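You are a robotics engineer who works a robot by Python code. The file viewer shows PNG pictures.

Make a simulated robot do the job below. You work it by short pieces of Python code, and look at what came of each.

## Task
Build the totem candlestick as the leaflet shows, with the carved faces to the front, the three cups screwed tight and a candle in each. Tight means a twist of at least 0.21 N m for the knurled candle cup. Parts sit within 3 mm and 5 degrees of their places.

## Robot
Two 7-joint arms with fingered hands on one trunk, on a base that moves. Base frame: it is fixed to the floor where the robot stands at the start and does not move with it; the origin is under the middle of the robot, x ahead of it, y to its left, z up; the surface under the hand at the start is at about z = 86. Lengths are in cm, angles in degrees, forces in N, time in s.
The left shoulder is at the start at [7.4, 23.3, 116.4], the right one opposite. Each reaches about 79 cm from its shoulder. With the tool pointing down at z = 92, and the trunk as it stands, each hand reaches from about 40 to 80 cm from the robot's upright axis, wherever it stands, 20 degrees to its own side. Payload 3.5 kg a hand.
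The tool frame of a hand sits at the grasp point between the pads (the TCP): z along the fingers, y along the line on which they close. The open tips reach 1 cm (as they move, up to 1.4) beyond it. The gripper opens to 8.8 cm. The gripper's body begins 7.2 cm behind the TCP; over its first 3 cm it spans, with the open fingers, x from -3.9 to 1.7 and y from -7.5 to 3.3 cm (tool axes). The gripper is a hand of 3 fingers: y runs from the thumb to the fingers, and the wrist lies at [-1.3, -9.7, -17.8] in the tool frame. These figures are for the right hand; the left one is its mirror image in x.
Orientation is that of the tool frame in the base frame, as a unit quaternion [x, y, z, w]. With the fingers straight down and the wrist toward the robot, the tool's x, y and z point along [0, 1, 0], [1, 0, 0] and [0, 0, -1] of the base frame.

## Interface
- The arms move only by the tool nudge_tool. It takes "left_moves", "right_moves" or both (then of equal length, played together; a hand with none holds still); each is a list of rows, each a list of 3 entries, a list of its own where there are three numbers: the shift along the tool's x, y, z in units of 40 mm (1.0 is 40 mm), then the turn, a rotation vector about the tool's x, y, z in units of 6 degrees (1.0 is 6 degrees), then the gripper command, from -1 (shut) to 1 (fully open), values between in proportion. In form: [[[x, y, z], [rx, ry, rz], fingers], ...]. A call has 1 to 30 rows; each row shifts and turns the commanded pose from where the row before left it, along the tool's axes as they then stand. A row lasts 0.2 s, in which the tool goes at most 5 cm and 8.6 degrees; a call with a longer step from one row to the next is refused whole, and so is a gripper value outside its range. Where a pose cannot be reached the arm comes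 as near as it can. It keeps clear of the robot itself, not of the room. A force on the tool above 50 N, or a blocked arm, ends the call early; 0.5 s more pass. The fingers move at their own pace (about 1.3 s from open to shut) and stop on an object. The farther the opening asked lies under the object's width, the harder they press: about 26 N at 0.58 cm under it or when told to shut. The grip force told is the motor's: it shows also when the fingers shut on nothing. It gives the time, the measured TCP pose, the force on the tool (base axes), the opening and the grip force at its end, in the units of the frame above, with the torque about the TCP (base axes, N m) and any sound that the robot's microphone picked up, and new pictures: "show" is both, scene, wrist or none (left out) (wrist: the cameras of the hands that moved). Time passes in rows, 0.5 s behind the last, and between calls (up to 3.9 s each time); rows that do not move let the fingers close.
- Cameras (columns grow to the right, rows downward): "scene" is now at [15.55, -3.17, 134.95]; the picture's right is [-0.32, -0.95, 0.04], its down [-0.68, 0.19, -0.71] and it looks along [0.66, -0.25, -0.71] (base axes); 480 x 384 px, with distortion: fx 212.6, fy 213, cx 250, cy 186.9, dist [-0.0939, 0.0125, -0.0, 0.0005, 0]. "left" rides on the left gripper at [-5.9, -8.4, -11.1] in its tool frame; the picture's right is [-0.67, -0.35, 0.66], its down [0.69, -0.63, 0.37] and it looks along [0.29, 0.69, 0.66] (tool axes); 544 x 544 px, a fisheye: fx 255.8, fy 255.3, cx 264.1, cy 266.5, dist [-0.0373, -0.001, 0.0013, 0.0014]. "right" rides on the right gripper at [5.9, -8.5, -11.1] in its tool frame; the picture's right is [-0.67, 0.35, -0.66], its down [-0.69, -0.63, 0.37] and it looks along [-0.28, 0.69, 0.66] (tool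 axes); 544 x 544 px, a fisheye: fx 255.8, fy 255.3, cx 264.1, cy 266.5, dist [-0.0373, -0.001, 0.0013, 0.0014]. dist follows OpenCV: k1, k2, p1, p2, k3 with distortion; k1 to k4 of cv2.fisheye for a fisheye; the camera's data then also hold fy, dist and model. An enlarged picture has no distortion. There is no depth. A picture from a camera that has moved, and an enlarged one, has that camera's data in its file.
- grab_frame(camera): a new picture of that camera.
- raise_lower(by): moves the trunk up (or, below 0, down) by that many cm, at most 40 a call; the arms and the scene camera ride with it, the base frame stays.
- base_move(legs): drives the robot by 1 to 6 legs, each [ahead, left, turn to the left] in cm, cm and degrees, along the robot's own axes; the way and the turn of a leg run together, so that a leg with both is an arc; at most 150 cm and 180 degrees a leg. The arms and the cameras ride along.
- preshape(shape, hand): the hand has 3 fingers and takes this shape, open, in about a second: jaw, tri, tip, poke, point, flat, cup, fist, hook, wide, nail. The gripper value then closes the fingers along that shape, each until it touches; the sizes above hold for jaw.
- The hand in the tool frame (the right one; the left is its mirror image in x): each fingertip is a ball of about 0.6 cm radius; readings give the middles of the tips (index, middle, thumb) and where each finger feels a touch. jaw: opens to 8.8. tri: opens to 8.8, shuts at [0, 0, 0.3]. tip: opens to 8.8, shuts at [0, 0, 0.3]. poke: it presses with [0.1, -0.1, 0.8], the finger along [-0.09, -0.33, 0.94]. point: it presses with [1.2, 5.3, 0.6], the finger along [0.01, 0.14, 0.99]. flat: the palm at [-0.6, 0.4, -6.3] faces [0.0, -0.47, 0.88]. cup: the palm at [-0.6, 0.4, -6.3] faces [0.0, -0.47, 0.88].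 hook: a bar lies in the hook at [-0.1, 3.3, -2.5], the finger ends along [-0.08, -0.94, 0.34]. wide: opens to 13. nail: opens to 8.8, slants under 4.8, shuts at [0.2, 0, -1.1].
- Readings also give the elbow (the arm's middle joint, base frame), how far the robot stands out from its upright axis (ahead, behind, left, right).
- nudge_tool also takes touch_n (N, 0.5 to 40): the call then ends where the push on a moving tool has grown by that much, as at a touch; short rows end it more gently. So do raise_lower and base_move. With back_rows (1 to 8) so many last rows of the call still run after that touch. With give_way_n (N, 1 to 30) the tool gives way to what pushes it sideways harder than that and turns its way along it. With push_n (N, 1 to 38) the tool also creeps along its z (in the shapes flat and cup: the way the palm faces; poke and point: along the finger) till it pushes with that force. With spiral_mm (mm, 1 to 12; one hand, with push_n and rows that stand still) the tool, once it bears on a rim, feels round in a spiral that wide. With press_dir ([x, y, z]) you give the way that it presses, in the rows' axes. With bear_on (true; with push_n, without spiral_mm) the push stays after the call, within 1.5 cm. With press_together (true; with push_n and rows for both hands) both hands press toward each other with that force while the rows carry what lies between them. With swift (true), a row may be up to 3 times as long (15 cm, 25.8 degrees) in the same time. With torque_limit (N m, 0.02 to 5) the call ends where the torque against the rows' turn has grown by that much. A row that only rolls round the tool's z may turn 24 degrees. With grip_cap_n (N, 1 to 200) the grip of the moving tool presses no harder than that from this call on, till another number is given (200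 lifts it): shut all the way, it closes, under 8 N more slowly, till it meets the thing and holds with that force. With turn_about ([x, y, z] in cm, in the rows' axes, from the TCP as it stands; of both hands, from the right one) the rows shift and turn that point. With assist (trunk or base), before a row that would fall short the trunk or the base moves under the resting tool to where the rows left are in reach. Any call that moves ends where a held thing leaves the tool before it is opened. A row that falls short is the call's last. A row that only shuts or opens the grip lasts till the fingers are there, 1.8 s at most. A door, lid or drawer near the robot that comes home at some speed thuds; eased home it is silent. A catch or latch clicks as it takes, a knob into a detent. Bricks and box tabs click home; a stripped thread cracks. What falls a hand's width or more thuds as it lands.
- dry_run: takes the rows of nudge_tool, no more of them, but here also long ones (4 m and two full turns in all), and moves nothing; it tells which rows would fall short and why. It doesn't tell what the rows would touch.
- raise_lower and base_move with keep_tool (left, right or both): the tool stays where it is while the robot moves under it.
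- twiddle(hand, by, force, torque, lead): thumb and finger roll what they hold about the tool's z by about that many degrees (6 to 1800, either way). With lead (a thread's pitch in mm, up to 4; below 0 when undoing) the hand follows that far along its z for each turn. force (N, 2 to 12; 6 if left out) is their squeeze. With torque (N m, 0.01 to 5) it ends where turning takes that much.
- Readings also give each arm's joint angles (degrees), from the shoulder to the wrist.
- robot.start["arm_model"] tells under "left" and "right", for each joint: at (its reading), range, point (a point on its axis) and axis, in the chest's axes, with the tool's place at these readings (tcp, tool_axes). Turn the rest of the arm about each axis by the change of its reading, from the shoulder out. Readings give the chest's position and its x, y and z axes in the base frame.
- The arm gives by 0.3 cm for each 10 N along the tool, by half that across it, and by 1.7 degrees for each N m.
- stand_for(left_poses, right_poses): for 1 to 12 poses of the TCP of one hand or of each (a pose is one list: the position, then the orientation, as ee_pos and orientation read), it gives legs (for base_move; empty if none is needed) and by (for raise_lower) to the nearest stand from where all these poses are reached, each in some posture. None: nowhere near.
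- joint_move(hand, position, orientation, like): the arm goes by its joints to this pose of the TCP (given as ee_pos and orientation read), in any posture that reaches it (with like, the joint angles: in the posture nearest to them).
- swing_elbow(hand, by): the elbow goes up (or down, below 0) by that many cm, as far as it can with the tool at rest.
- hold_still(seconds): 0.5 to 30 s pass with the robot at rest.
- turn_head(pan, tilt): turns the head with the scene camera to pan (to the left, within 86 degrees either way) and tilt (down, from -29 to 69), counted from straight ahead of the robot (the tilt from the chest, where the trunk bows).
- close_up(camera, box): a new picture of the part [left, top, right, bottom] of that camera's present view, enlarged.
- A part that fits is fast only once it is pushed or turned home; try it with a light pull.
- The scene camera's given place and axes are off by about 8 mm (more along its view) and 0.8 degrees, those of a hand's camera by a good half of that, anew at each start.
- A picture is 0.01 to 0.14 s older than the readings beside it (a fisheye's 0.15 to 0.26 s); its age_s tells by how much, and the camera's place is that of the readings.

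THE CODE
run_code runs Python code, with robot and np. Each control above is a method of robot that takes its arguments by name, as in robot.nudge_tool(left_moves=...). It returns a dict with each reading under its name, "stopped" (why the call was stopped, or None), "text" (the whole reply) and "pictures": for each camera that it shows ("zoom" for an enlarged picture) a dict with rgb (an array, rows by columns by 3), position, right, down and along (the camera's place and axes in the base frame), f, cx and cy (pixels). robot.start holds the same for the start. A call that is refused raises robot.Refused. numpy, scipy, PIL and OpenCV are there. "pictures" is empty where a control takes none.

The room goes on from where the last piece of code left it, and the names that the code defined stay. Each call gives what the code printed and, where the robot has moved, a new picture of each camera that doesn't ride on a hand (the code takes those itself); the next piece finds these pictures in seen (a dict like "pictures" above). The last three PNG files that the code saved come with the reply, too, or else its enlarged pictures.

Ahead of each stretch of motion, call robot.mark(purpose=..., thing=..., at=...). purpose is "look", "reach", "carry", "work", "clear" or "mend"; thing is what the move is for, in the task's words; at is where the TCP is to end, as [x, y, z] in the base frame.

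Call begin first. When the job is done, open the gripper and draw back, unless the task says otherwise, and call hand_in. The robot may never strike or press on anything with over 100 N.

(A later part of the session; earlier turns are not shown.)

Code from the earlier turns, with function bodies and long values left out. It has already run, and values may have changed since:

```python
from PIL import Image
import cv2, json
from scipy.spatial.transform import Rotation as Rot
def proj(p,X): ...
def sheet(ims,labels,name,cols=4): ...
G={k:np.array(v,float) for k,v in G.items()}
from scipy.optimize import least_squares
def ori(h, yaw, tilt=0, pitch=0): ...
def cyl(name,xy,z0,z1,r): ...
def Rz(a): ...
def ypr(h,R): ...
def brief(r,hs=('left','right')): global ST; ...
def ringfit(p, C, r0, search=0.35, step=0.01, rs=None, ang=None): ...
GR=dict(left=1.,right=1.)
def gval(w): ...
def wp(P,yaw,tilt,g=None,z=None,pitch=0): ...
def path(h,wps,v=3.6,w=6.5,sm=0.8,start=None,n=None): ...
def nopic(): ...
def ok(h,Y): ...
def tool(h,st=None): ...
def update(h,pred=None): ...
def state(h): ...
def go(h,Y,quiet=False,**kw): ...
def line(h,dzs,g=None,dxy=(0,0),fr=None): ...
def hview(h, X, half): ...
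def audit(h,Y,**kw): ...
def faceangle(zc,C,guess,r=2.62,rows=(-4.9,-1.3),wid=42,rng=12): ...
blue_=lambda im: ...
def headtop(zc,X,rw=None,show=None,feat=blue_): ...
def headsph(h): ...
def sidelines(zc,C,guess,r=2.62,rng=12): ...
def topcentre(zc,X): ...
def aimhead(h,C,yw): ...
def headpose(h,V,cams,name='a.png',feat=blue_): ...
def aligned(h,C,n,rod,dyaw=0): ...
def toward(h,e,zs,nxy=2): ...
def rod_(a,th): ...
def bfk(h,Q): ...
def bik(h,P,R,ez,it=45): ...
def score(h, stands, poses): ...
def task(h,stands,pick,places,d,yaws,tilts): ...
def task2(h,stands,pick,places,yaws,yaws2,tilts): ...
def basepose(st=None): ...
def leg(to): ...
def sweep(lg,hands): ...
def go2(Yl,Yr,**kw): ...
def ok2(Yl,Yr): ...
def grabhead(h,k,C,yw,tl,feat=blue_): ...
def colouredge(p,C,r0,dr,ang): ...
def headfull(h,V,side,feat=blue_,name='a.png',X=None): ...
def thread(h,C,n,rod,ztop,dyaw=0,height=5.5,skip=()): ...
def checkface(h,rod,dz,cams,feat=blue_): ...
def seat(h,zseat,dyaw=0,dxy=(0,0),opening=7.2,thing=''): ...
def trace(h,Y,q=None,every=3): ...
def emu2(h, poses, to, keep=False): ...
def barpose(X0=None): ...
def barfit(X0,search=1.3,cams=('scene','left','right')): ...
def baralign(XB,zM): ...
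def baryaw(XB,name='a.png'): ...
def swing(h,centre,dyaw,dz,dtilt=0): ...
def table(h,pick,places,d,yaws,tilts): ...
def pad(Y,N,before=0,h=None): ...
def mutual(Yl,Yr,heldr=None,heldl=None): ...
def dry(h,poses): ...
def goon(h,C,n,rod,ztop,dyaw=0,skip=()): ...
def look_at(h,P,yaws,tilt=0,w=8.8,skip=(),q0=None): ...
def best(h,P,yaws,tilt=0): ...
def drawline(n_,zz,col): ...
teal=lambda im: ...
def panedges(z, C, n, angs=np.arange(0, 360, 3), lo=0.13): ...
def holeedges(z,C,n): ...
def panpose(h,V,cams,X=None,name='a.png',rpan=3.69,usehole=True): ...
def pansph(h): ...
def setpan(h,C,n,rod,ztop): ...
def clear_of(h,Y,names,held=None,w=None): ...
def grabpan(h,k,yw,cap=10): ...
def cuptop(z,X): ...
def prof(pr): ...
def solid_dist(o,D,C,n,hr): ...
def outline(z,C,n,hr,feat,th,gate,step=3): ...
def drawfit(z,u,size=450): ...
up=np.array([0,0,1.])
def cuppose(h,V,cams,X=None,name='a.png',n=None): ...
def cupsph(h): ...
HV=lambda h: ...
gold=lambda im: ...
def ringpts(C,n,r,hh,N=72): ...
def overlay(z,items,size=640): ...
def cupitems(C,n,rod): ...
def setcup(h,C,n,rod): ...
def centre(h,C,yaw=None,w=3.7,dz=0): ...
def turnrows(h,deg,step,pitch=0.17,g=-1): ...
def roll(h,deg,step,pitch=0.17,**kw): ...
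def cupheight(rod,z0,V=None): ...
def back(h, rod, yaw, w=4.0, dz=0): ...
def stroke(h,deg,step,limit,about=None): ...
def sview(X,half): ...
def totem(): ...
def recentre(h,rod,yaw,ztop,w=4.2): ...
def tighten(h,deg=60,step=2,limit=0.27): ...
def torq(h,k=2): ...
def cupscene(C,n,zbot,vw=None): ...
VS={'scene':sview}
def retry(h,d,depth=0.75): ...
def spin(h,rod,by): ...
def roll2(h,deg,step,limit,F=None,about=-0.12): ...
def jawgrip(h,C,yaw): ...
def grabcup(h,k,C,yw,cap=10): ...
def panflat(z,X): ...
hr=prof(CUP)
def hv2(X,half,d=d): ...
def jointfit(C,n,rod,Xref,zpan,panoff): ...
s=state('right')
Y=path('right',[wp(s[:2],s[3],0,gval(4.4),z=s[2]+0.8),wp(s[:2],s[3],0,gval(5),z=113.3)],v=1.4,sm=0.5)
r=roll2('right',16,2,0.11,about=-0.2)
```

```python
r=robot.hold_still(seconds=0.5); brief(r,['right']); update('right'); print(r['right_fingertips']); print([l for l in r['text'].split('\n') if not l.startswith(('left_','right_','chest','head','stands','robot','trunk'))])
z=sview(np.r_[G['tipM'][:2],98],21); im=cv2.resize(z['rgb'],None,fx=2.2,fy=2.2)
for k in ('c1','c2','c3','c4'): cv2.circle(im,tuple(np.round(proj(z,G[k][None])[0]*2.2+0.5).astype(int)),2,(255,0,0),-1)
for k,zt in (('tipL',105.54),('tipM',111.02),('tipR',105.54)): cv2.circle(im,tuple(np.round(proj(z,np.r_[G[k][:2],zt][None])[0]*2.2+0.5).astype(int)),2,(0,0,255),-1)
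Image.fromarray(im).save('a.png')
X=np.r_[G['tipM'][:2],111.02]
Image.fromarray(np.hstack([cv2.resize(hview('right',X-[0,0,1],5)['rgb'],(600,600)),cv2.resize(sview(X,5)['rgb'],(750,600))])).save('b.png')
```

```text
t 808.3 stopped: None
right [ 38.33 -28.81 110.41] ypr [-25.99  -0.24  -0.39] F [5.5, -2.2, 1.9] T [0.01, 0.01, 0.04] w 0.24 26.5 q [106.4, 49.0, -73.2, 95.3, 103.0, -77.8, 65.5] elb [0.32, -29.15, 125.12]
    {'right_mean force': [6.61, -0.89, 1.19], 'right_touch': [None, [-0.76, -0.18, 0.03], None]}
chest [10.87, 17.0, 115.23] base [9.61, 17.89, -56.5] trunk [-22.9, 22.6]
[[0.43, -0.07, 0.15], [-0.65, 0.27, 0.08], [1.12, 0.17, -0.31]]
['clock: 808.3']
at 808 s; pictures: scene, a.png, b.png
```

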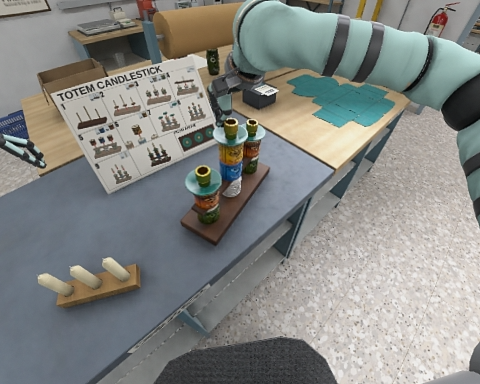

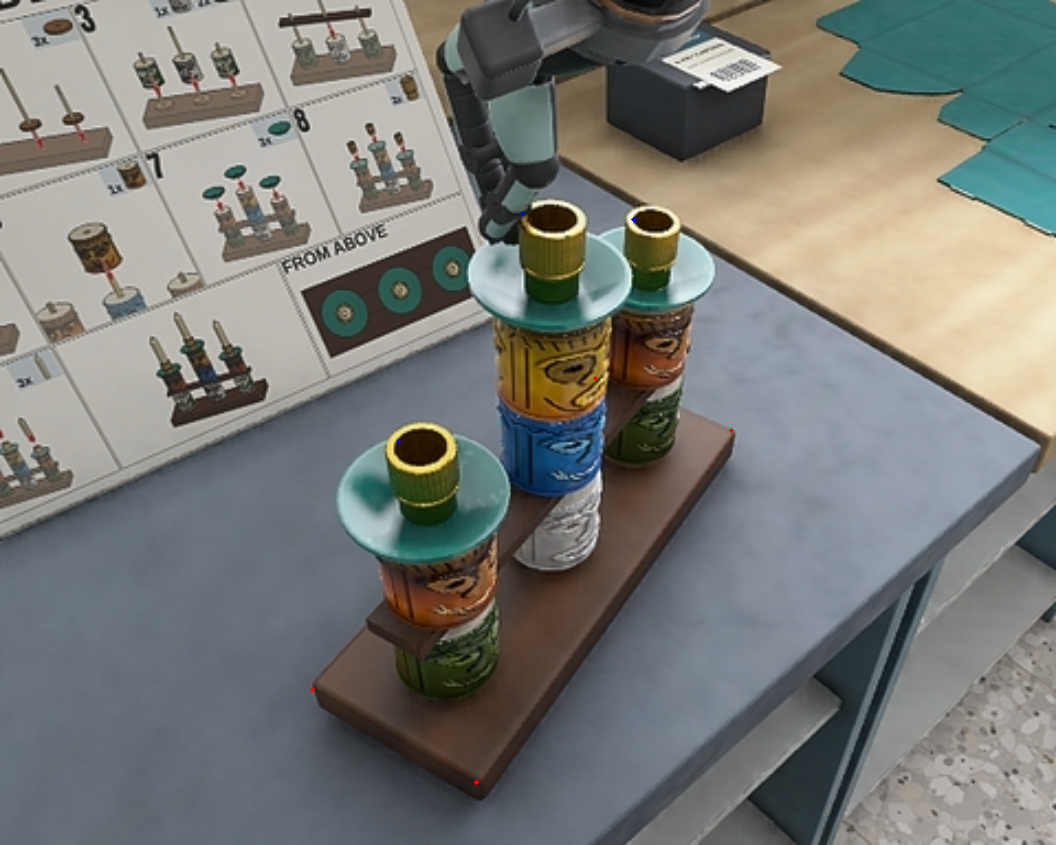

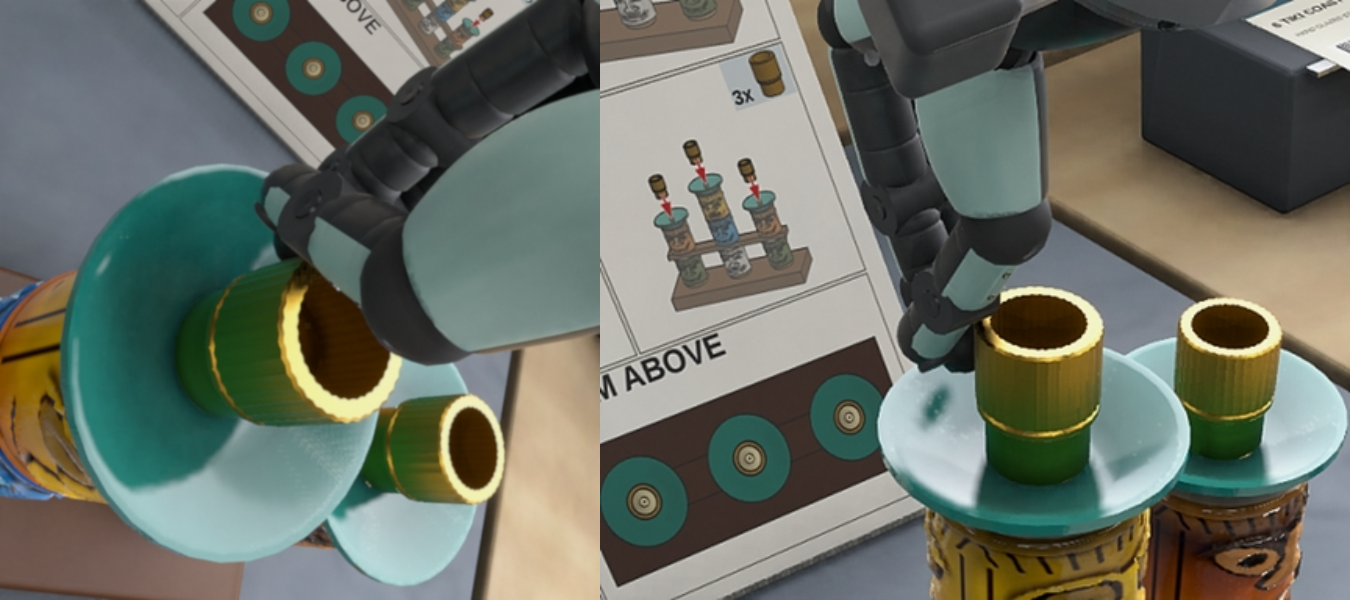

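```python
robot.mark(purpose='mend',thing='candlestick',at=[41.0,-28.9,110.5])
s=state('right'); Y=np.array([s+np.r_[np.array([2.6,-0.1])*u,0.1*u,0,0,0,0] for u in np.linspace(0,1,15)[1:]])
if ok('right',Y):
    r=go('right',Y); print(r['right_fingertips']); print([l for l in r['text'].split('\n') if not l.startswith(('left_','right_','chest','head','stands','robot','trunk'))])
    for k,zt in (('tipL',105.54),('tipM',111.02),('tipR',105.54)):
        X=np.r_[G[k][:2],zt]; c=ringfit(sview(X,2.8),X,1.087,0.9); print(k,c[0]-X,c[1:])
    Image.fromarray(np.hstack([cv2.resize(hview('right',np.r_[G['tipM'][:2],110],5)['rgb'],(600,600)),cv2.resize(sview(np.r_[G['tipM'][:2],100],17)['rgb'],(750,600))])).save('b.png')
```

```text
t 809.0 stopped: stopped in row 1 (right hand): the held thing left the tool; the commanded pose is now the measured one
  > right joints allow a turn about the tool's z of: [110.0, -100.0]
  > stopped in row 1 (right hand): the held thing left the tool; the commanded pose is now the measured one
right [ 38.65 -28.89 110.41] ypr [-25.99  -0.34  -0.33] F [5.9, -3.2, -0.2] T [-0.02, 0.0, 0.06] w 0.0 25.9 q [106.5, 48.9, -73.2, 95.0, 103.2, -77.9, 65.2] elb [0.24, -28.88, 125.33]
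    {'right_touch': [None, [-0.7, -0.34, 0.13], None]}
chest [10.87, 16.98, 115.22] base [9.6, 17.89, -56.5] trunk [-22.9, 22.6]
   est [ 38.51 -28.91 110.46] off target [-2.51 -0.02 -0.  ] [-0.07 -0.07 -0.01]
[[0.44, -0.22, 0.14], [-0.59, 0.02, 0.16], [1.25, 0.2, -0.2]]
['clock: 809.0', "right joints allow a turn about the tool's z of: [110.0, -100.0]", 'stopped in row 1 (right hand): the held thing left the tool; the commanded pose is now the measured one']
tipL [-0.69 -0.02  0.  ] (np.float64(1.095342127594449), np.float64(2.2334586263684355))
tipM [0.43 0.95 0.  ] (np.float64(1.1145751662570427), np.float64(2.4382843809170947))
tipR [-0.74 -0.44  0.  ] (np.float64(1.1495432183726482), np.float64(2.639735336332336))
at 809 s; pictures: scene, b.png
```

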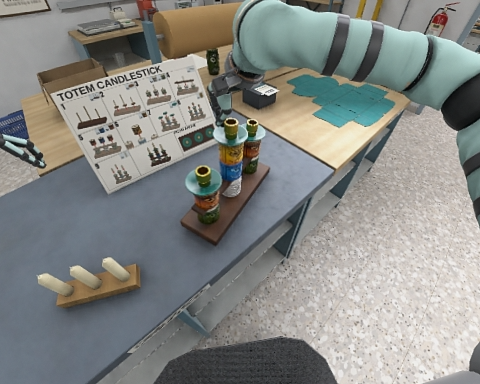

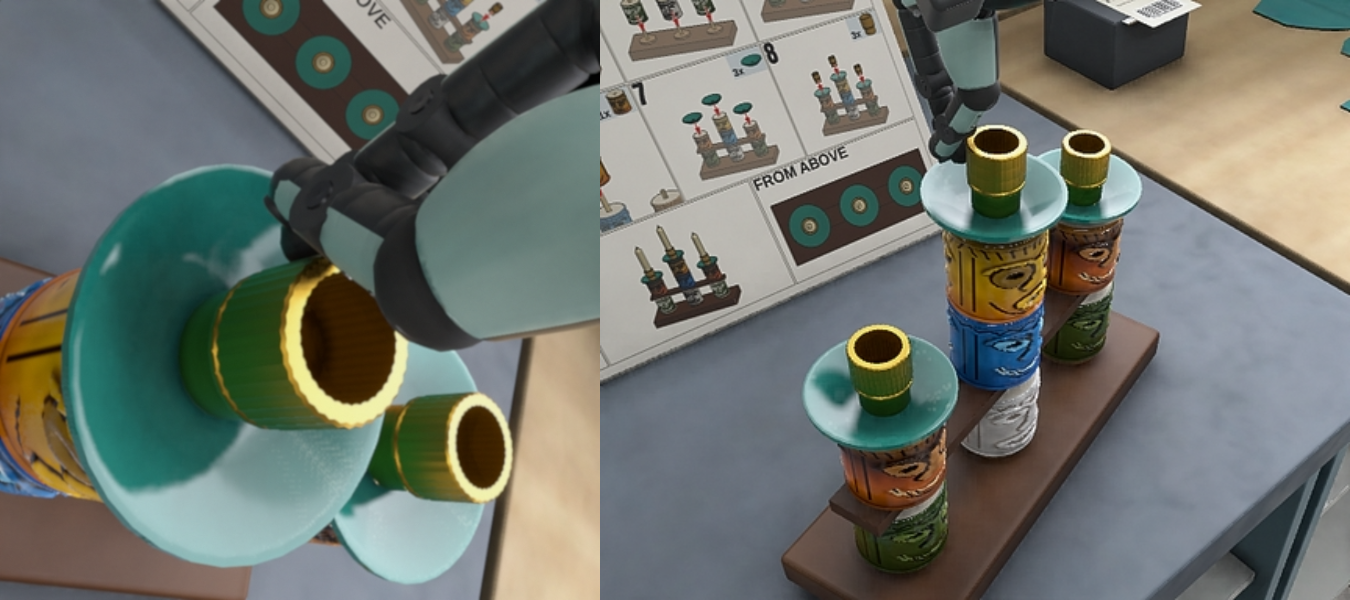

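```python
goal=np.array([41.2,-29.0])
for it in range(3):
    s=state('right'); d=goal-s[:2]; N=max(2,int(np.ceil(np.linalg.norm(d)/0.19)))
    Y=np.array([s+np.r_[d*u,0,0,0,0,0] for u in np.linspace(0,1,N+1)[1:]])
    if not ok('right',Y): break
    r=go('right',Y); print(r['right_fingertips']); print([l for l in r['text'].split('\n') if not l.startswith(('left_','right_','chest','head','stands','robot','trunk'))])
    if not (r['stopped'] and 'left the tool' in r['stopped']): break
for k,zt in (('tipL',105.54),('tipM',111.02),('tipR',105.54)):
    X=np.r_[G[k][:2],zt]; c=ringfit(sview(X,2.8),X,1.087,0.6); print(k,c[0]-X,c[1:])
Image.fromarray(np.hstack([cv2.resize(hview('right',np.r_[G['tipM'][:2],110],5)['rgb'],(600,600)),cv2.resize(sview(np.r_[G['tipM'][:2],100],17)['rgb'],(750,600))])).save('b.png')
```

```text
t 812.3 stopped: None
  > right joints allow a turn about the tool's z of: [100.0, -90.0]
right [ 40.91 -28.87 110.32] ypr [-25.89  -0.18  -0.29] F [0.6, 0.1, 0.4] T [-0.02, 0.0, 0.02] w 0.0 26.4 q [107.0, 43.9, -73.4, 88.6, 103.0, -77.8, 63.5] elb [2.74, -28.54, 124.9]
    {'right_touch': [None, [-0.91, -1.19, -0.26], None]}
chest [10.65, 16.99, 115.28] base [9.6, 17.9, -56.5] trunk [-22.9, 22.6]
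   est [ 41.05 -28.96 110.37] off target [-0.15  0.04 -0.09] [0.03 0.11 0.06]
[[0.44, -0.22, 0.14], [-0.75, -0.81, -0.2], [1.26, 0.31, -0.26]]
['clock: 812.3', "right joints allow a turn about the tool's z of: [100.0, -90.0]"]
tipL [-0.03  0.02  0.  ] (np.float64(1.0936775589018717), np.float64(5.925373013011155))
tipM [-0.02  0.02  0.  ] (np.float64(1.0875848773420713), np.float64(6.468519176020205))
tipR [-0.01  0.02  0.  ] (np.float64(1.08783704711924), np.float64(6.109965165526569))
at 812 s; pictures: scene, b.png
```

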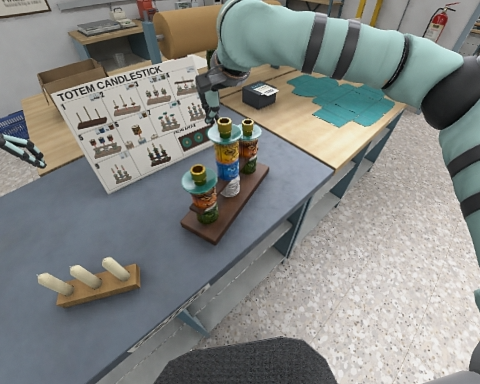

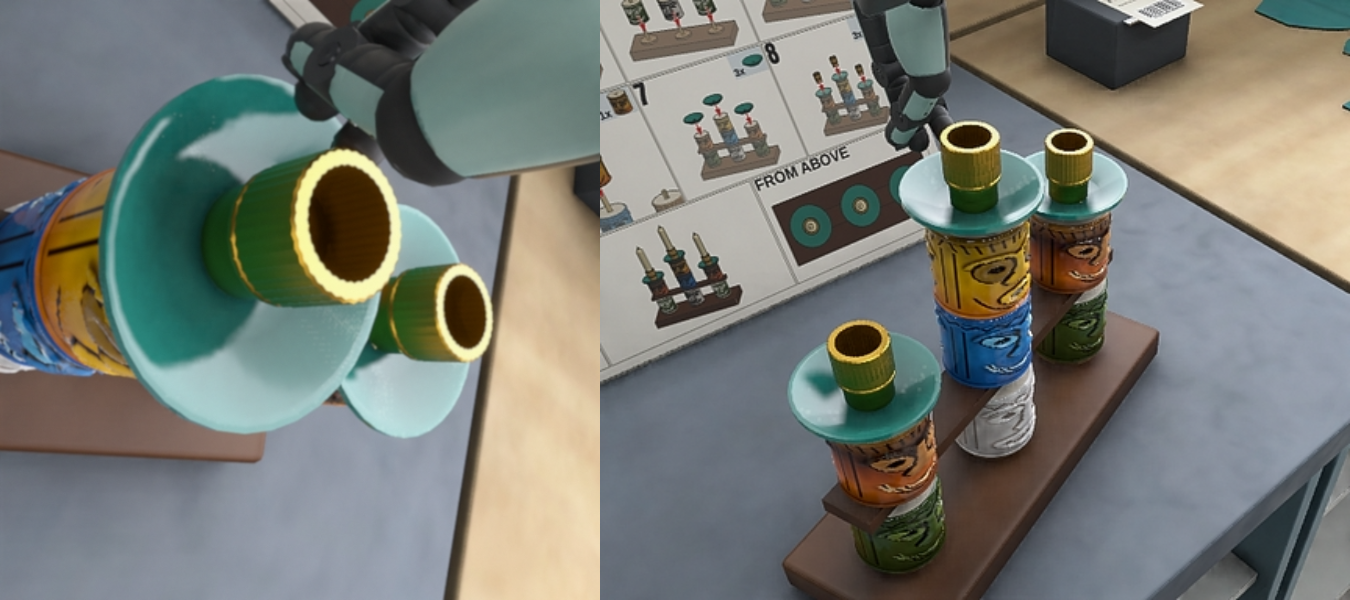

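```python
s=state('right'); yw=10; xy=G['tipM'][:2]+(Rz(yw)@np.array([0.2,-0.08,0]))[:2]
Y=path('right',[wp(s[:2]+[0.5,0.1],s[3],0,-1,z=111.2),wp(s[:2]+[0.3,0.1],s[3]+3,0,-1,z=113.2),wp(xy,yw,0,gval(5.4),z=113.3)],v=[0.8,1.4,1.2],w=6,sm=0.5); Y=np.r_[Y,Y[-1:],Y[-1:]]
audit('right',Y,skip=('cupM',),dry=False)
if ok('right',Y):
    r=go('right',Y); print(r['right_fingertips'])
    X=np.r_[G['tipM'][:2],111.02]; C,n=cuppose('right',HV('right'),['right'],X=X)
```

```text
right 12 rows; end q [100.  45. -59.  80. 126. -84.  15.] e 0.0 elbow [  2. -29. 122.] [(1.3, 'fing', 'panM', 0), (2.2, 'fing', 'rodM', 0), (2.7, 'body', 'cupM', 0), (2.8, 'fing', 'stackM', 0), (5.4, 'body', 'panM', 0), (5.5, 'body', 'rodM', 0)]
t 815.0 stopped: None
  > right joints allow a turn about the tool's z of: [140.0, -60.0]
right [ 38.41 -28.82 113.38] ypr [ 9.98 -0.16  0.01] F [0.2, -0.2, 0.2] T [0.0, 0.01, -0.01] w 5.14 0.1 q [99.7, 45.0, -58.8, 80.8, 125.9, -84.1, 16.4] elb [1.56, -29.31, 122.07]
    {'right_mean force': [0.11, 0.2, -0.11]}
chest [10.61, 17.0, 115.28] base [9.6, 17.9, -56.5] trunk [-22.9, 22.6]
   est [ 38.41 -28.76 113.36] off target [-0.04 -0.    0.06] [-0.04 -0.09 -0.06]
[[0.48, 3.3, 0.3], [-0.82, 3.29, 0.31], [-0.03, -3.34, 0.16]]
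top [ 38.22 -28.78 111.  ] tilt [-0.22  0.08] bottom [ 38.23 -28.78 107.29] res 0.01 [-0.] {'right': 231} in tool [ 0.02 -0.2   2.36] [ 0. -0. -1.]
at 815 s; pictures: scene, a.png
```

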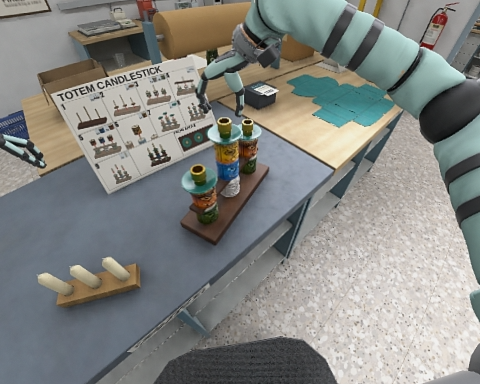

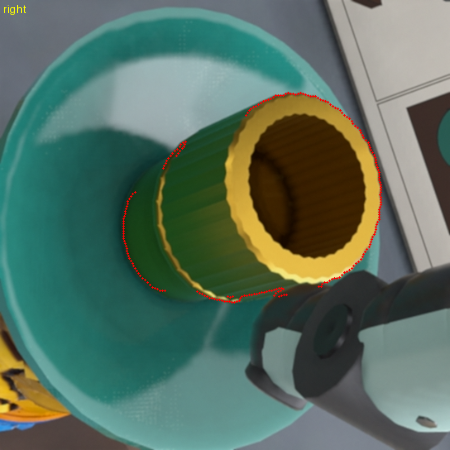

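```python
robot.mark(purpose='work',thing='candle cup',at=[38.4,-28.8,110.2])
def intool(h,X):
    z=hview(h,X-[0,0,1.8],3.0); Cc=np.array(X,float)
    for gate in (0.3,0.2,0.1):
        D,u=outline(z,Cc,up,hr,gold,0.12,gate); s_=least_squares(lambda x:np.r_[solid_dist(z['position'],D,x,up,hr),0.3*(x[2]-X[2])],Cc,loss='cauchy',f_scale=0.02); Cc=s_.x
    P,R=tool(h); c=R.T@(Cc-P); print('cup',Cc,'in tool',c,len(D)); sheet([overlay(z,cupitems(Cc,up,'tipM')[:4],500)],[''],'a.png'); return c
R=ori('right',10,0); P=C-R@np.array([0.08,-0.18,-0.8]); s=state('right')
Y=path('right',[wp(P,10,0,z=s[2]-1.2),wp(P,10,0,gval(4.3))],v=1.2,sm=0.6); Y=np.r_[Y,Y[-1:]]
if ok('right',Y):
    r=go('right',Y); c=intool('right',X)
    if -0.05<c[0]<0.22 and abs(c[1]+0.18)<0.2:
        r=go('right',line('right',[0]*5,g=-1),grip_cap_n=200); print(r['right_fingertips']); c=intool('right',X)
```

```text
t 816.4 stopped: None
  > right joints allow a turn about the tool's z of: [140.0, -60.0]
right [ 38.4  -28.72 110.32] ypr [ 9.98 -0.16  0.01] F [-0.5, -0.7, 0.2] T [0.04, 0.01, 0.03] w 4.29 0.1 q [96.1, 45.1, -59.2, 83.3, 122.1, -80.9, 15.7] elb [1.29, -29.91, 120.33]
chest [10.61, 17.0, 115.28] base [9.6, 17.9, -56.5] trunk [-22.9, 22.6]
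   est [ 38.37 -28.79 110.26] off target [-0.04  0.04  0.06] [-0.05 -0.07 -0.02]
cup [ 38.2  -28.73 110.97] in tool [ 0.09 -0.16 -0.7 ] 312
t 818.7 stopped: None
  > right joints allow a turn about the tool's z of: [140.0, -60.0]
right [ 38.34 -28.63 110.35] ypr [ 9.98 -0.09 -0.07] F [-2.2, 3.0, 0.0] T [-0.03, 0.04, 0.11] w 1.63 20.7 q [96.1, 45.1, -59.2, 83.4, 122.2, -80.9, 15.7] elb [1.29, -29.91, 120.33]
    {'right_mean force': [-0.07, -0.07, 0.03], 'right_touch': [[0.38, 1.14, 0.3], [-0.76, 0.95, 0.34], [-0.12, -1.7, 0.21]]}
chest [10.53, 17.1, 115.19] base [9.6, 17.9, -56.4] trunk [-22.9, 22.6]
   est [ 38.36 -28.71 110.27] off target [-0.01  0.08  0.01] [ 0.04 -0.   -0.05]
[[0.58, 1.38, 0.32], [-1.0, 1.14, 0.33], [-0.14, -1.99, 0.25]]
cup [ 38.23 -28.7  110.99] in tool [ 0.03 -0.13 -0.72] 255
at 819 s; pictures: scene, a.png
```

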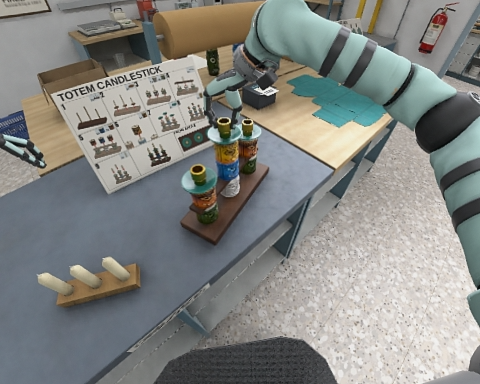

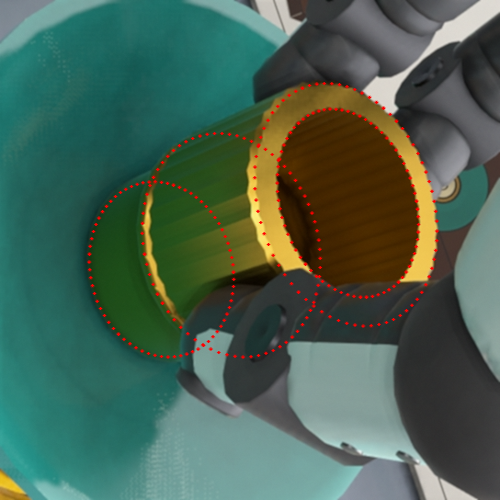

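```python
def twist(h,deg,step,limit,about):
    N=int(round(deg/step)); r=robot.nudge_tool(**{h+'_moves':[[[0,0,0],[0,0,deg/N/6],-1]]*N},torque_limit=limit,turn_about=[0,about,0]); return r
log=[]
r=twist('right',16,2.67,0.22,-0.32); log.append(r)
for it in range(2):
    F=tool('right')[1].T@np.array(r['right_wrist_force'])
    if r['right_wrist_torque'][2]>=0.28 or r['right_gripper_width']<1.3 or abs(F[0])>4.5: break
    r=twist('right',5,2.5,0.1,-0.32); log.append(r)
if r['right_gripper_width']>1.3:
    r=robot.nudge_tool(right_moves=[[[0,0,0],[0,0,0],gval(4.8)]]); GR['right']=gval(4.8); log.append(r)
for x in log: print(x['clock'],x['stopped'],'F',x['right_wrist_force'],'T',x['right_wrist_torque'],'w',x['right_gripper_width'],x['right_gripper_force'],x['right_fingertips'])
brief(r,['right']); update('right')
for k,zt in (('tipL',105.54),('tipM',111.02),('tipR',105.54)):
    X=np.r_[G[k][:2],zt]; c=ringfit(sview(X,2.8),X,1.087,0.6); print(k,c[0]-X,c[1:])
nopic()
```

```text
820.3 None F [4.0, 2.1, 0.6] T [0.0, -0.03, 0.21] w 1.62 26.1 [[0.24, 1.3, 0.25], [-0.86, 1.14, 0.3], [-0.47, -1.96, 0.24]]
821.2 None F [0.1, -3.0, 0.4] T [-0.03, 0.01, 0.12] w 1.55 26.4 [[0.12, 1.41, 0.28], [-0.94, 0.93, 0.14], [-0.06, -1.94, 0.17]]
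822.0 None F [-1.6, -6.7, -0.2] T [-0.02, 0.0, 0.14] w 1.5 25.9 [[0.12, 1.41, 0.28], [-0.99, 0.84, 0.2], [-0.2, -1.82, 0.19]]
824.3 None F [0.7, 0.3, 0.2] T [-0.04, 0.03, 0.01] w 4.69 0.1 [[0.48, 2.97, 0.32], [-0.89, 3.04, 0.3], [0.02, -3.16, 0.23]]
t 824.3 stopped: None
  > right joints allow a turn about the tool's z of: [120.0, -90.0]
right [ 38.13 -29.28 110.31] ypr [-15.78  -0.16  -0.02] F [0.7, 0.3, 0.2] T [-0.04, 0.03, 0.01] w 4.69 0.1 q [101.6, 48.7, -67.6, 92.2, 107.0, -77.3, 49.9] elb [-0.16, -29.64, 123.23]
    {'right_mean force': [-0.59, -2.28, 0.21]}
chest [10.69, 17.06, 115.17] base [9.6, 17.9, -56.4] trunk [-22.9, 22.6]
tipL [-0.02  0.02  0.  ] (np.float64(1.0929936948322412), np.float64(6.099198911351213))
tipM [-0.02  0.02  0.  ] (np.float64(1.0896596445377489), np.float64(6.394855921968708))
tipR [-0.01  0.02  0.  ] (np.float64(1.0887029537232882), np.float64(6.1172704268404035))
at 824 s; pictures: scene, none.png
```

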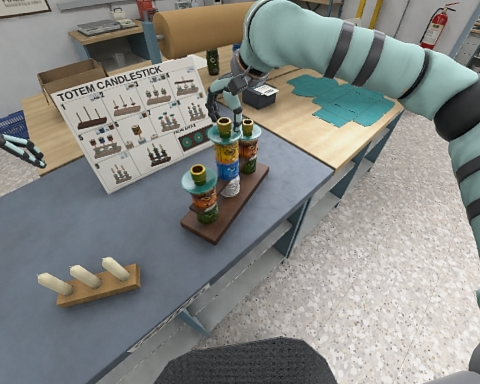

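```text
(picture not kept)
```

```python
for x in log:
    print(x['clock'],x['right_ee_pos'],np.round(ypr('right',Rot.from_quat(x['right_orientation']).as_matrix()),1),x.get('right_touch'),x['right_joint angles'],x['chest position'])
    print('   ',[l for l in x['text'].split('\n') if not l.startswith(('left_','right_','chest','head','stands','robot','trunk'))])
X=np.r_[G['tipM'][:2],111.02]; c=intool('right',X); cupheight('tipM',111.0,VS)
```

```text
820.3 [38.42, -28.63, 110.4] [-5.5 -0.2 -0.2] [[0.12, 1.08, 0.29], [-0.8, 1.05, 0.38], [-0.43, -1.7, 0.2]] [99.1, 47.7, -64.1, 89.7, 112.1, -76.9, 36.1] [10.6, 17.1, 115.16]
    ['clock: 820.3', "right joints allow a turn about the tool's z of: [130.0, -80.0]"]
821.2 [38.29, -29.13, 110.29] [-10.9   0.2   0. ] [[0.12, 1.01, 0.26], [-0.62, 0.68, 0.19], [0.01, -1.54, 0.21]] [100.5, 48.1, -65.8, 90.9, 109.4, -77.0, 43.2] [10.66, 16.73, 115.16]
    ['clock: 821.2', "right joints allow a turn about the tool's z of: [120.0, -80.0]"]
822.0 [38.14, -29.23, 110.33] [-15.8  -0.2  -0.1] [[0.13, 1.17, 0.29], [-0.68, 0.6, 0.38], [0.03, -1.42, 0.23]] [101.8, 48.6, -67.6, 92.6, 106.8, -77.4, 50.4] [10.68, 16.71, 115.16]
    ['clock: 822.0', "right joints allow a turn about the tool's z of: [120.0, -90.0]"]
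824.3 [38.13, -29.28, 110.31] [-15.8  -0.2  -0. ] None [101.6, 48.7, -67.6, 92.2, 107.0, -77.3, 49.9] [10.69, 17.06, 115.17]
    ['clock: 824.3', "right joints allow a turn about the tool's z of: [120.0, -90.0]"]
cup [ 38.18 -28.83 111.01] in tool [ 0.53 -0.12 -0.72] 348
cup top z, side error, r, score [(np.float64(111.003), 0.003, np.float64(1.09), np.float64(6.4)), (np.float64(111.006), 0.015, np.float64(1.4), np.float64(4.7))]
at 824 s; pictures: a.png
```

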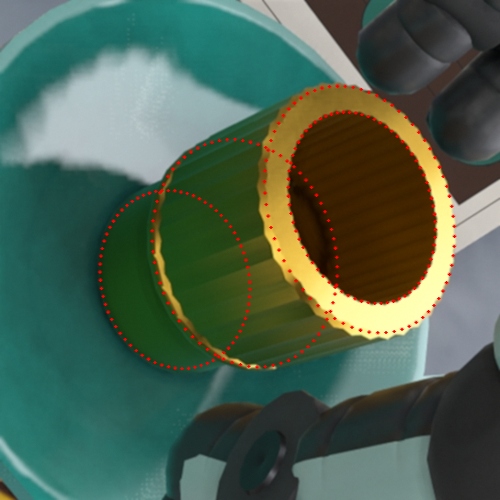

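```python
robot.mark(purpose='mend',thing='candle cup',at=[38.35,-28.8,110.2])
s=state('right'); yw=-40; xy=G['tipM'][:2]+(Rz(yw)@np.array([0.15,-0.03,0]))[:2]
Y=path('right',[wp(xy,s[3]-6,0,z=111.5),wp(xy,yw,0,z=113.3)],v=1.2,w=6,sm=0.5)
audit('right',np.r_[Y,[np.r_[xy,110.2,-70,0,0,1]]],skip=('cupM',),dry=False)
if ok('right',Y):
    r=go('right',Y)
    r=robot.preshape(shape='tip',hand='right'); GR['right']=1; brief(r,['right']); update('right')
    c=intool('right',X); P,R=tool('right'); C=P+R@c
    P=C-ori('right',yw,0)@np.array([0.03,-0.15,-0.8]); s=state('right')
    Y=path('right',[wp(s[:2],yw,0,gval(6),z=s[2]-0.3),wp(P,yw,0,gval(5),z=s[2]-1.5),wp(P,yw,0,gval(5))],v=1.0,sm=0.6); Y=np.r_[Y,Y[-1:]]
    if ok('right',Y):
        r=go('right',Y); c=intool('right',X)
```

```text
right 7 rows; end q [120.  40. -89.  91. 109. -98. 121.] e 0.0 elbow [  6. -25. 130.] [(1.4, 'fing', 'panM', 0), (2.7, 'body', 'cupM', 6), (2.7, 'fing', 'rodM', 0), (2.8, 'fing', 'stackM', 0), (5.0, 'body', 'panM', 6), (5.1, 'fing', 'cupR', 6)]
t 826.0 stopped: None
  > right joints allow a turn about the tool's z of: [90.0, -110.0]
right [ 38.65 -28.44 113.28] ypr [-40.2    0.2    0.16] F [0.3, 0.1, -0.6] T [-0.03, -0.01, 0.05] w 4.74 0.0 q [113.0, 46.6, -76.0, 93.4, 105.8, -87.1, 84.4] elb [1.84, -27.83, 128.2]
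chest [10.69, 17.07, 115.17] base [9.6, 17.9, -56.5] trunk [-22.9, 22.6]
   est [ 38.59 -28.39 113.21] off target [ 0.26  0.44 -0.09] [-0.24  0.27  0.11]
t 826.9 stopped: None
right [ 38.66 -28.43 113.27] ypr [-40.1    0.2    0.16] F [0.4, 0.0, -0.5] T [-0.02, 0.0, 0.0] w 7.8 0.0 q [113.0, 46.6, -76.0, 93.4, 105.8, -87.1, 84.3] elb [1.84, -27.83, 128.2]
chest [10.71, 17.08, 115.17] base [9.6, 17.9, -56.5] trunk [-22.9, 22.6]
cup [ 38.28 -28.87 110.87] in tool [-0.59  0.08  2.33] 247
t 828.6 stopped: None
  > right joints allow a turn about the tool's z of: [90.0, -110.0]
right [ 38.37 -28.96 110.17] ypr [-40.2    0.06  -0.15] F [0.5, 0.8, -0.1] T [0.0, 0.01, -0.03] w 4.85 0.1 q [109.8, 46.9, -77.0, 95.7, 100.8, -84.4, 85.3] elb [1.73, -28.51, 126.46]
chest [10.71, 17.08, 115.17] base [9.6, 17.9, -56.5] trunk [-22.9, 22.6]
   est [ 38.38 -28.99 110.11] off target [-0.   -0.    0.04] [-0.16  0.04 -0.16]
cup [ 38.21 -28.87 110.79] in tool [-0.01 -0.21 -0.68] 325
at 829 s; pictures: scene, a.png
```

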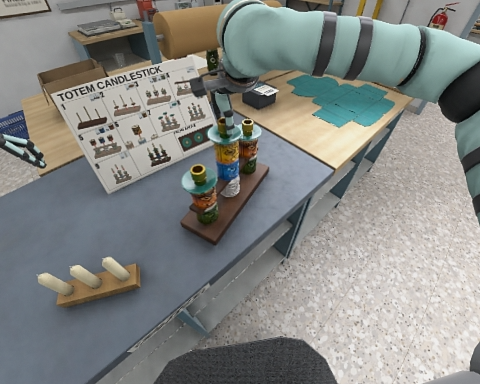

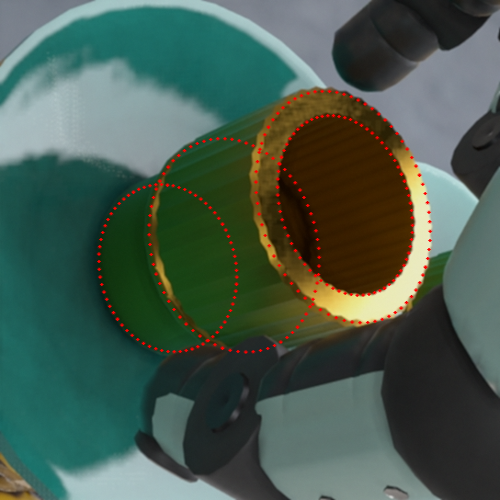

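```python
robot.mark(purpose='work',thing='candle cup',at=[38.4,-28.95,110.15])
t=robot.dry_run(right_moves=[[[0,0,0],[0,0,4/6],-1]]*7)['text']; print(t[:40])
log=[]
if t.startswith('every row'):
    r=robot.nudge_tool(right_moves=[[[0,0,0],[0,0,0],-1]]*4,grip_cap_n=200); log.append(r)
    if r['right_gripper_force']>18 and r['right_gripper_width']>1.5:
        r=twist('right',28,4,float(0.26-0.6*np.clip(r['right_wrist_torque'][2],-0.05,0.1)),-0.22); log.append(r)
    if r['right_gripper_width']>1.3:
        r=robot.nudge_tool(right_moves=[[[0,0,0],[0,0,0],gval(4.8)]]); GR['right']=gval(4.8); log.append(r)
    else: GR['right']=-1
for x in log:
    print(x['clock'],x['stopped'],x['right_ee_pos'],np.round(ypr('right',Rot.from_quat(x['right_orientation']).as_matrix()),1),'F',x['right_wrist_force'],'T',x['right_wrist_torque'],'w',x['right_gripper_width'],x['right_gripper_force'],x['right_fingertips'],x['chest position'])
    print('   ',[l for l in x['text'].split('\n') if not l.startswith(('left_','right_','right j','clock','chest','head','stands','robot','trunk'))])
brief(r,['right']); update('right')
for k,zt in (('tipL',105.54),('tipR',105.54)):
    X=np.r_[G[k][:2],zt]; c=ringfit(sview(X,2.8),X,1.087,0.6); print(k,c[0]-X,c[1:])
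nopic()
```

```text
every row is in reach
right fingertips a
830.7 None [38.29, -28.95, 110.26] [-40.5  -0.1  -0.2] F [-1.7, 0.3, 0.5] T [0.0, -0.02, -0.06] w 2.01 26.1 [[0.05, 1.45, 0.29], [-0.72, -0.37, -4.5], [0.11, -2.04, 0.27]] [10.67, 17.08, 115.17]
    []
832.6 None [38.45, -29.03, 110.01] [-67.6  -0.2  -0.2] F [3.9, 3.0, 1.1] T [-0.03, -0.07, 0.21] w 1.84 26.2 [[0.28, 1.24, 0.34], [-0.62, -0.24, -5.0], [-0.6, -1.97, 0.14]] [10.74, 17.19, 115.2]
    []
835.0 None [38.37, -29.01, 110.1] [-67.3  -0.2  -0.2] F [0.2, -0.2, -0.2] T [0.04, 0.02, 0.0] w 4.76 0.1 [[0.05, 2.92, 0.33], [-0.69, -0.34, -3.94], [0.01, -3.12, 0.26]] [10.56, 17.04, 115.23]
    []
t 835.0 stopped: None
  > right joints allow a turn about the tool's z of: [60.0, -140.0]
right [ 38.37 -29.01 110.1 ] ypr [-67.27  -0.16  -0.2 ] F [0.2, -0.2, -0.2] T [0.04, 0.02, 0.0] w 4.76 0.1 q [119.1, 40.7, -87.5, 92.0, 107.5, -97.5, 118.3] elb [4.76, -25.69, 130.09]
    {'right_mean force': [-0.14, -0.22, 0.38]}
chest [10.56, 17.04, 115.23] base [9.6, 17.9, -56.5] trunk [-22.9, 22.6]
tipL [-0.02  0.02  0.  ] (np.float64(1.092994258819462), np.float64(6.203456164543245))
tipR [-0.01  0.02  0.  ] (np.float64(1.0870340566329295), np.float64(6.09382006967833))
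at 835 s; pictures: scene, none.png
```

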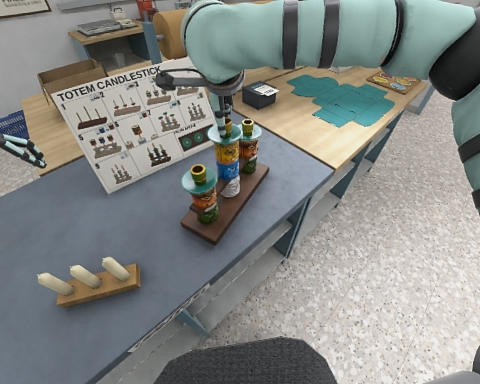

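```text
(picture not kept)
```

```python
X=np.r_[G['tipM'][:2],111.02]; c=intool('right',X); P,R=tool('right'); C=P+R@c
yw=-32; Pn=C-ori('right',yw,0)@np.array([0.03,-0.15,-0.8]); s=state('right')
Y=path('right',[wp(Pn,yw,0,gval(4.2))],w=7.5,sm=0.4); Y=np.r_[Y,Y[-1:]]
if ok('right',Y):
    r=go('right',Y); c=intool('right',X)
    zk0=hview('right',X,1.9); zs0=sview(X,1.9)
```

```text
cup [ 38.18 -29.01 110.84] in tool [-0.2  -0.15 -0.74] 321
t 836.9 stopped: None
  > right joints allow a turn about the tool's z of: [100.0, -100.0]
right [ 38.08 -29.14 110.17] ypr [-33.03  -0.09   0.31] F [-0.7, 0.4, -0.1] T [-0.02, -0.03, -0.03] w 4.15 0.0 q [107.0, 48.2, -74.0, 95.4, 102.0, -81.8, 74.7] elb [0.64, -29.08, 125.45]
chest [10.55, 17.03, 115.23] base [9.6, 17.9, -56.5] trunk [-22.9, 22.6]
   est [ 38.13 -29.14 110.1 ] off target [-0.16 -0.03  0.06] [-0.66 -0.05  0.22]
cup [ 38.24 -28.89 110.92] in tool [ 0.28 -0.05 -0.82] 291
at 837 s; pictures: scene, a.png
```

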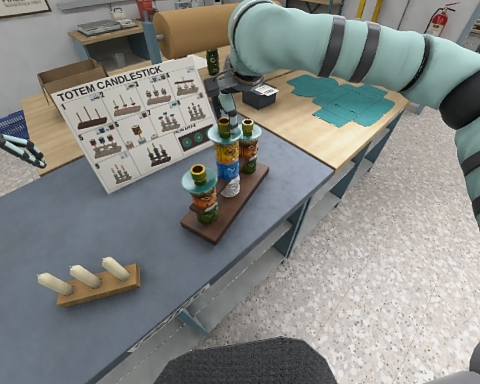

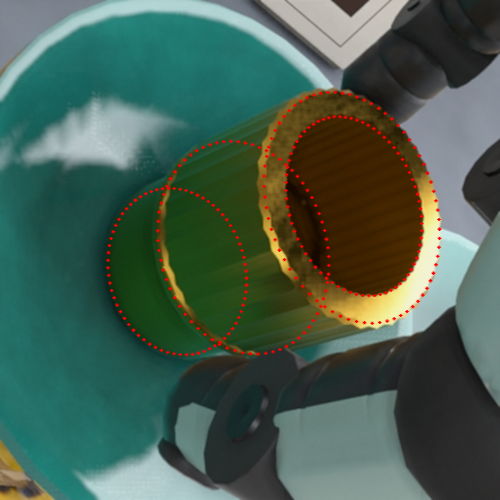

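```python
t=robot.dry_run(right_moves=[[[0,0,0],[0,0,3.2/6],-1]]*10)['text']; print(t[:22])
log=[]
if t.startswith('every row'):
    r=robot.nudge_tool(right_moves=[[[0,0,0],[0,0,0],-1]]*3,grip_cap_n=200); log.append(r)
    if r['right_gripper_force']>15 and r['right_gripper_width']>1.5:
        r=twist('right',32,3.2,float(0.27-0.6*np.clip(r['right_wrist_torque'][2],-0.05,0.1)),-0.15); log.append(r)
    if r['right_gripper_width']>1.3:
        r=robot.nudge_tool(right_moves=[[[0,0,0],[0,0,0],gval(4.8)]]); GR['right']=gval(4.8); log.append(r)
    else: GR['right']=-1
for x in log:
    print(x['clock'],x['stopped'],x['right_ee_pos'],np.round(ypr('right',Rot.from_quat(x['right_orientation']).as_matrix()),1),'F',x['right_wrist_force'],'T',x['right_wrist_torque'],'w',x['right_gripper_width'],x['right_gripper_force'],x['right_fingertips'],x['chest position'])
    print('   ',[l for l in x['text'].split('\n') if not l.startswith(('left_','right_','right j','clock','chest','head','stands','robot','trunk'))])
brief(r,['right']); update('right')
for k,zt in (('tipL',105.54),('tipR',105.54)):
    X=np.r_[G[k][:2],zt]; c=ringfit(sview(X,2.8),X,1.087,0.6); print(k,c[0]-X,c[1:])
X=np.r_[G['tipM'][:2],111.02]; c=intool('right',X); zk1=hview('right',X,1.9)
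```

```text
every row is in reach

838.8 None [37.92, -29.12, 110.03] [-33.1   0.    0.3] F [-3.2, -1.4, -0.6] T [0.0, -0.03, -0.02] w 1.95 25.7 [[-0.06, 1.52, 0.27], [-0.71, -0.19, -4.68], [-0.02, -1.82, 0.18]] [10.6, 17.01, 115.21]
    []
841.3 None [37.72, -29.14, 110.08] [-64.5  -0.1   0. ] F [-5.6, -1.9, 1.4] T [-0.01, -0.03, -0.01] w 1.11 0.1 [[0.21, 0.17, 0.02], [-0.7, -0.22, -4.9], [0.31, 0.1, -0.26]] [10.59, 17.05, 115.06]
    []
t 841.3 stopped: None
  > right joints allow a turn about the tool's z of: [70.0, -140.0]
right [ 37.72 -29.14 110.08] ypr [-64.46  -0.11   0.03] F [-5.6, -1.9, 1.4] T [-0.01, -0.03, -0.01] w 1.11 0.1 q [117.7, 42.3, -86.1, 93.3, 106.4, -96.3, 115.0] elb [4.43, -26.44, 129.63]
    {'right_touch': [[0.57, 1.4, -1.4], None, None]}
chest [10.59, 17.05, 115.06] base [9.6, 17.9, -56.5] trunk [-22.9, 22.6]
tipL [-0.11  0.64  0.  ] (np.float64(1.1155287041171316), np.float64(1.655561118049386))
tipR [-0.14  0.25  0.  ] (np.float64(1.077602657768013), np.float64(1.9179433744312167))
cup [ 38.27 -28.75 111.02] in tool [ 0.68 -0.2  -0.9 ] 10
at 841 s; pictures: scene, a.png
```

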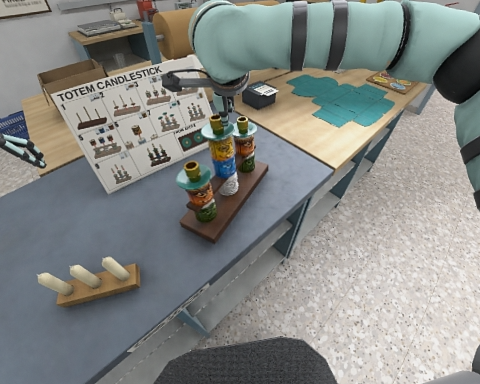

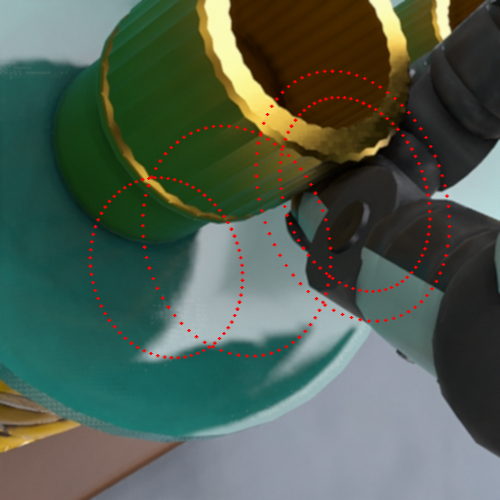

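```python
robot.mark(purpose='mend',thing='candlestick',at=[35.0,-29.3,110.2])
goal=state('right')[:2]+[-2.7,-0.15]
for it in range(3):
    s=state('right'); d=goal-s[:2]; N=max(2,int(np.ceil(np.linalg.norm(d)/0.19)))
    Y=np.array([s+np.r_[d*u,0,0,0,0,0] for u in np.linspace(0,1,N+1)[1:]])
    if not ok('right',Y): break
    r=go('right',Y); print(r['right_fingertips']); print([l for l in r['text'].split('\n') if not l.startswith(('left_','right_','chest','head','stands','robot','trunk'))])
    if not (r['stopped'] and 'left the tool' in r['stopped']): break
for k,zt in (('tipL',105.54),('tipM',111.02),('tipR',105.54)):
    X=np.r_[G[k][:2],zt]; c=ringfit(sview(X,2.8),X,1.087,0.6); print(k,c[0]-X,c[1:])
Image.fromarray(np.hstack([cv2.resize(hview('right',np.r_[G['tipM'][:2],110],5)['rgb'],(600,600)),cv2.resize(sview(np.r_[G['tipM'][:2],100],17)['rgb'],(750,600))])).save('b.png')
```

```text
t 842.2 stopped: stopped in row 3 (right hand): the held thing left the tool; the commanded pose is now the measured one
  > right joints allow a turn about the tool's z of: [70.0, -140.0]
  > stopped in row 3 (right hand): the held thing left the tool; the commanded pose is now the measured one
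right [ 37.4  -29.56 109.95] ypr [-64.82   0.02   0.11] F [-7.6, -6.9, -0.9] T [0.06, -0.05, -0.05] w 0.0 26.0 q [117.6, 43.0, -86.2, 93.9, 106.3, -96.3, 115.2] elb [3.99, -26.35, 129.58]
    {'right_touch': [[0.66, 0.64, -1.13], None, None]}
chest [10.42, 16.8, 115.04] base [9.6, 17.89, -56.5] trunk [-22.9, 22.6]
   est [ 37.46 -29.64 109.93] off target [ 2.42 -0.27 -0.19] [-0.27  0.17  0.04]
[[0.22, 0.05, 0.2], [-0.77, -0.3, -4.18], [-0.46, 0.41, -0.01]]
['clock: 842.2', "right joints allow a turn about the tool's z of: [70.0, -140.0]", 'stopped in row 3 (right hand): the held thing left the tool; the commanded pose is now the measured one']
t 845.1 stopped: None
  > right joints allow a turn about the tool's z of: [70.0, -130.0]
right [ 35.35 -28.93 110.15] ypr [-64.46   0.03   0.11] F [-0.8, 0.0, 0.1] T [0.0, -0.03, 0.01] w 0.0 25.8 q [117.9, 47.1, -86.3, 100.0, 106.7, -96.4, 117.0] elb [1.36, -27.05, 129.82]
chest [10.59, 17.12, 115.17] base [9.6, 17.89, -56.5] trunk [-22.9, 22.6]
   est [ 35.34 -28.95 110.09] off target [0.3  0.42 0.16] [ 0.32 -0.    0.  ]
[[0.28, -0.4, 0.09], [-0.78, -0.25, -3.98], [-0.56, 0.07, 0.27]]
['clock: 845.1', "right joints allow a turn about the tool's z of: [70.0, -130.0]"]
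tipL [-0.02  0.02  0.  ] (np.float64(1.0924410424913769), np.float64(6.188875034610352))
tipM [-0.01  0.04  0.  ] (np.float64(1.0894642860848505), np.float64(6.493014963371733))
tipR [-0.    0.04  0.  ] (np.float64(1.0866409931650531), np.float64(6.116301528251655))
at 848 s; pictures: scene, b.png
```

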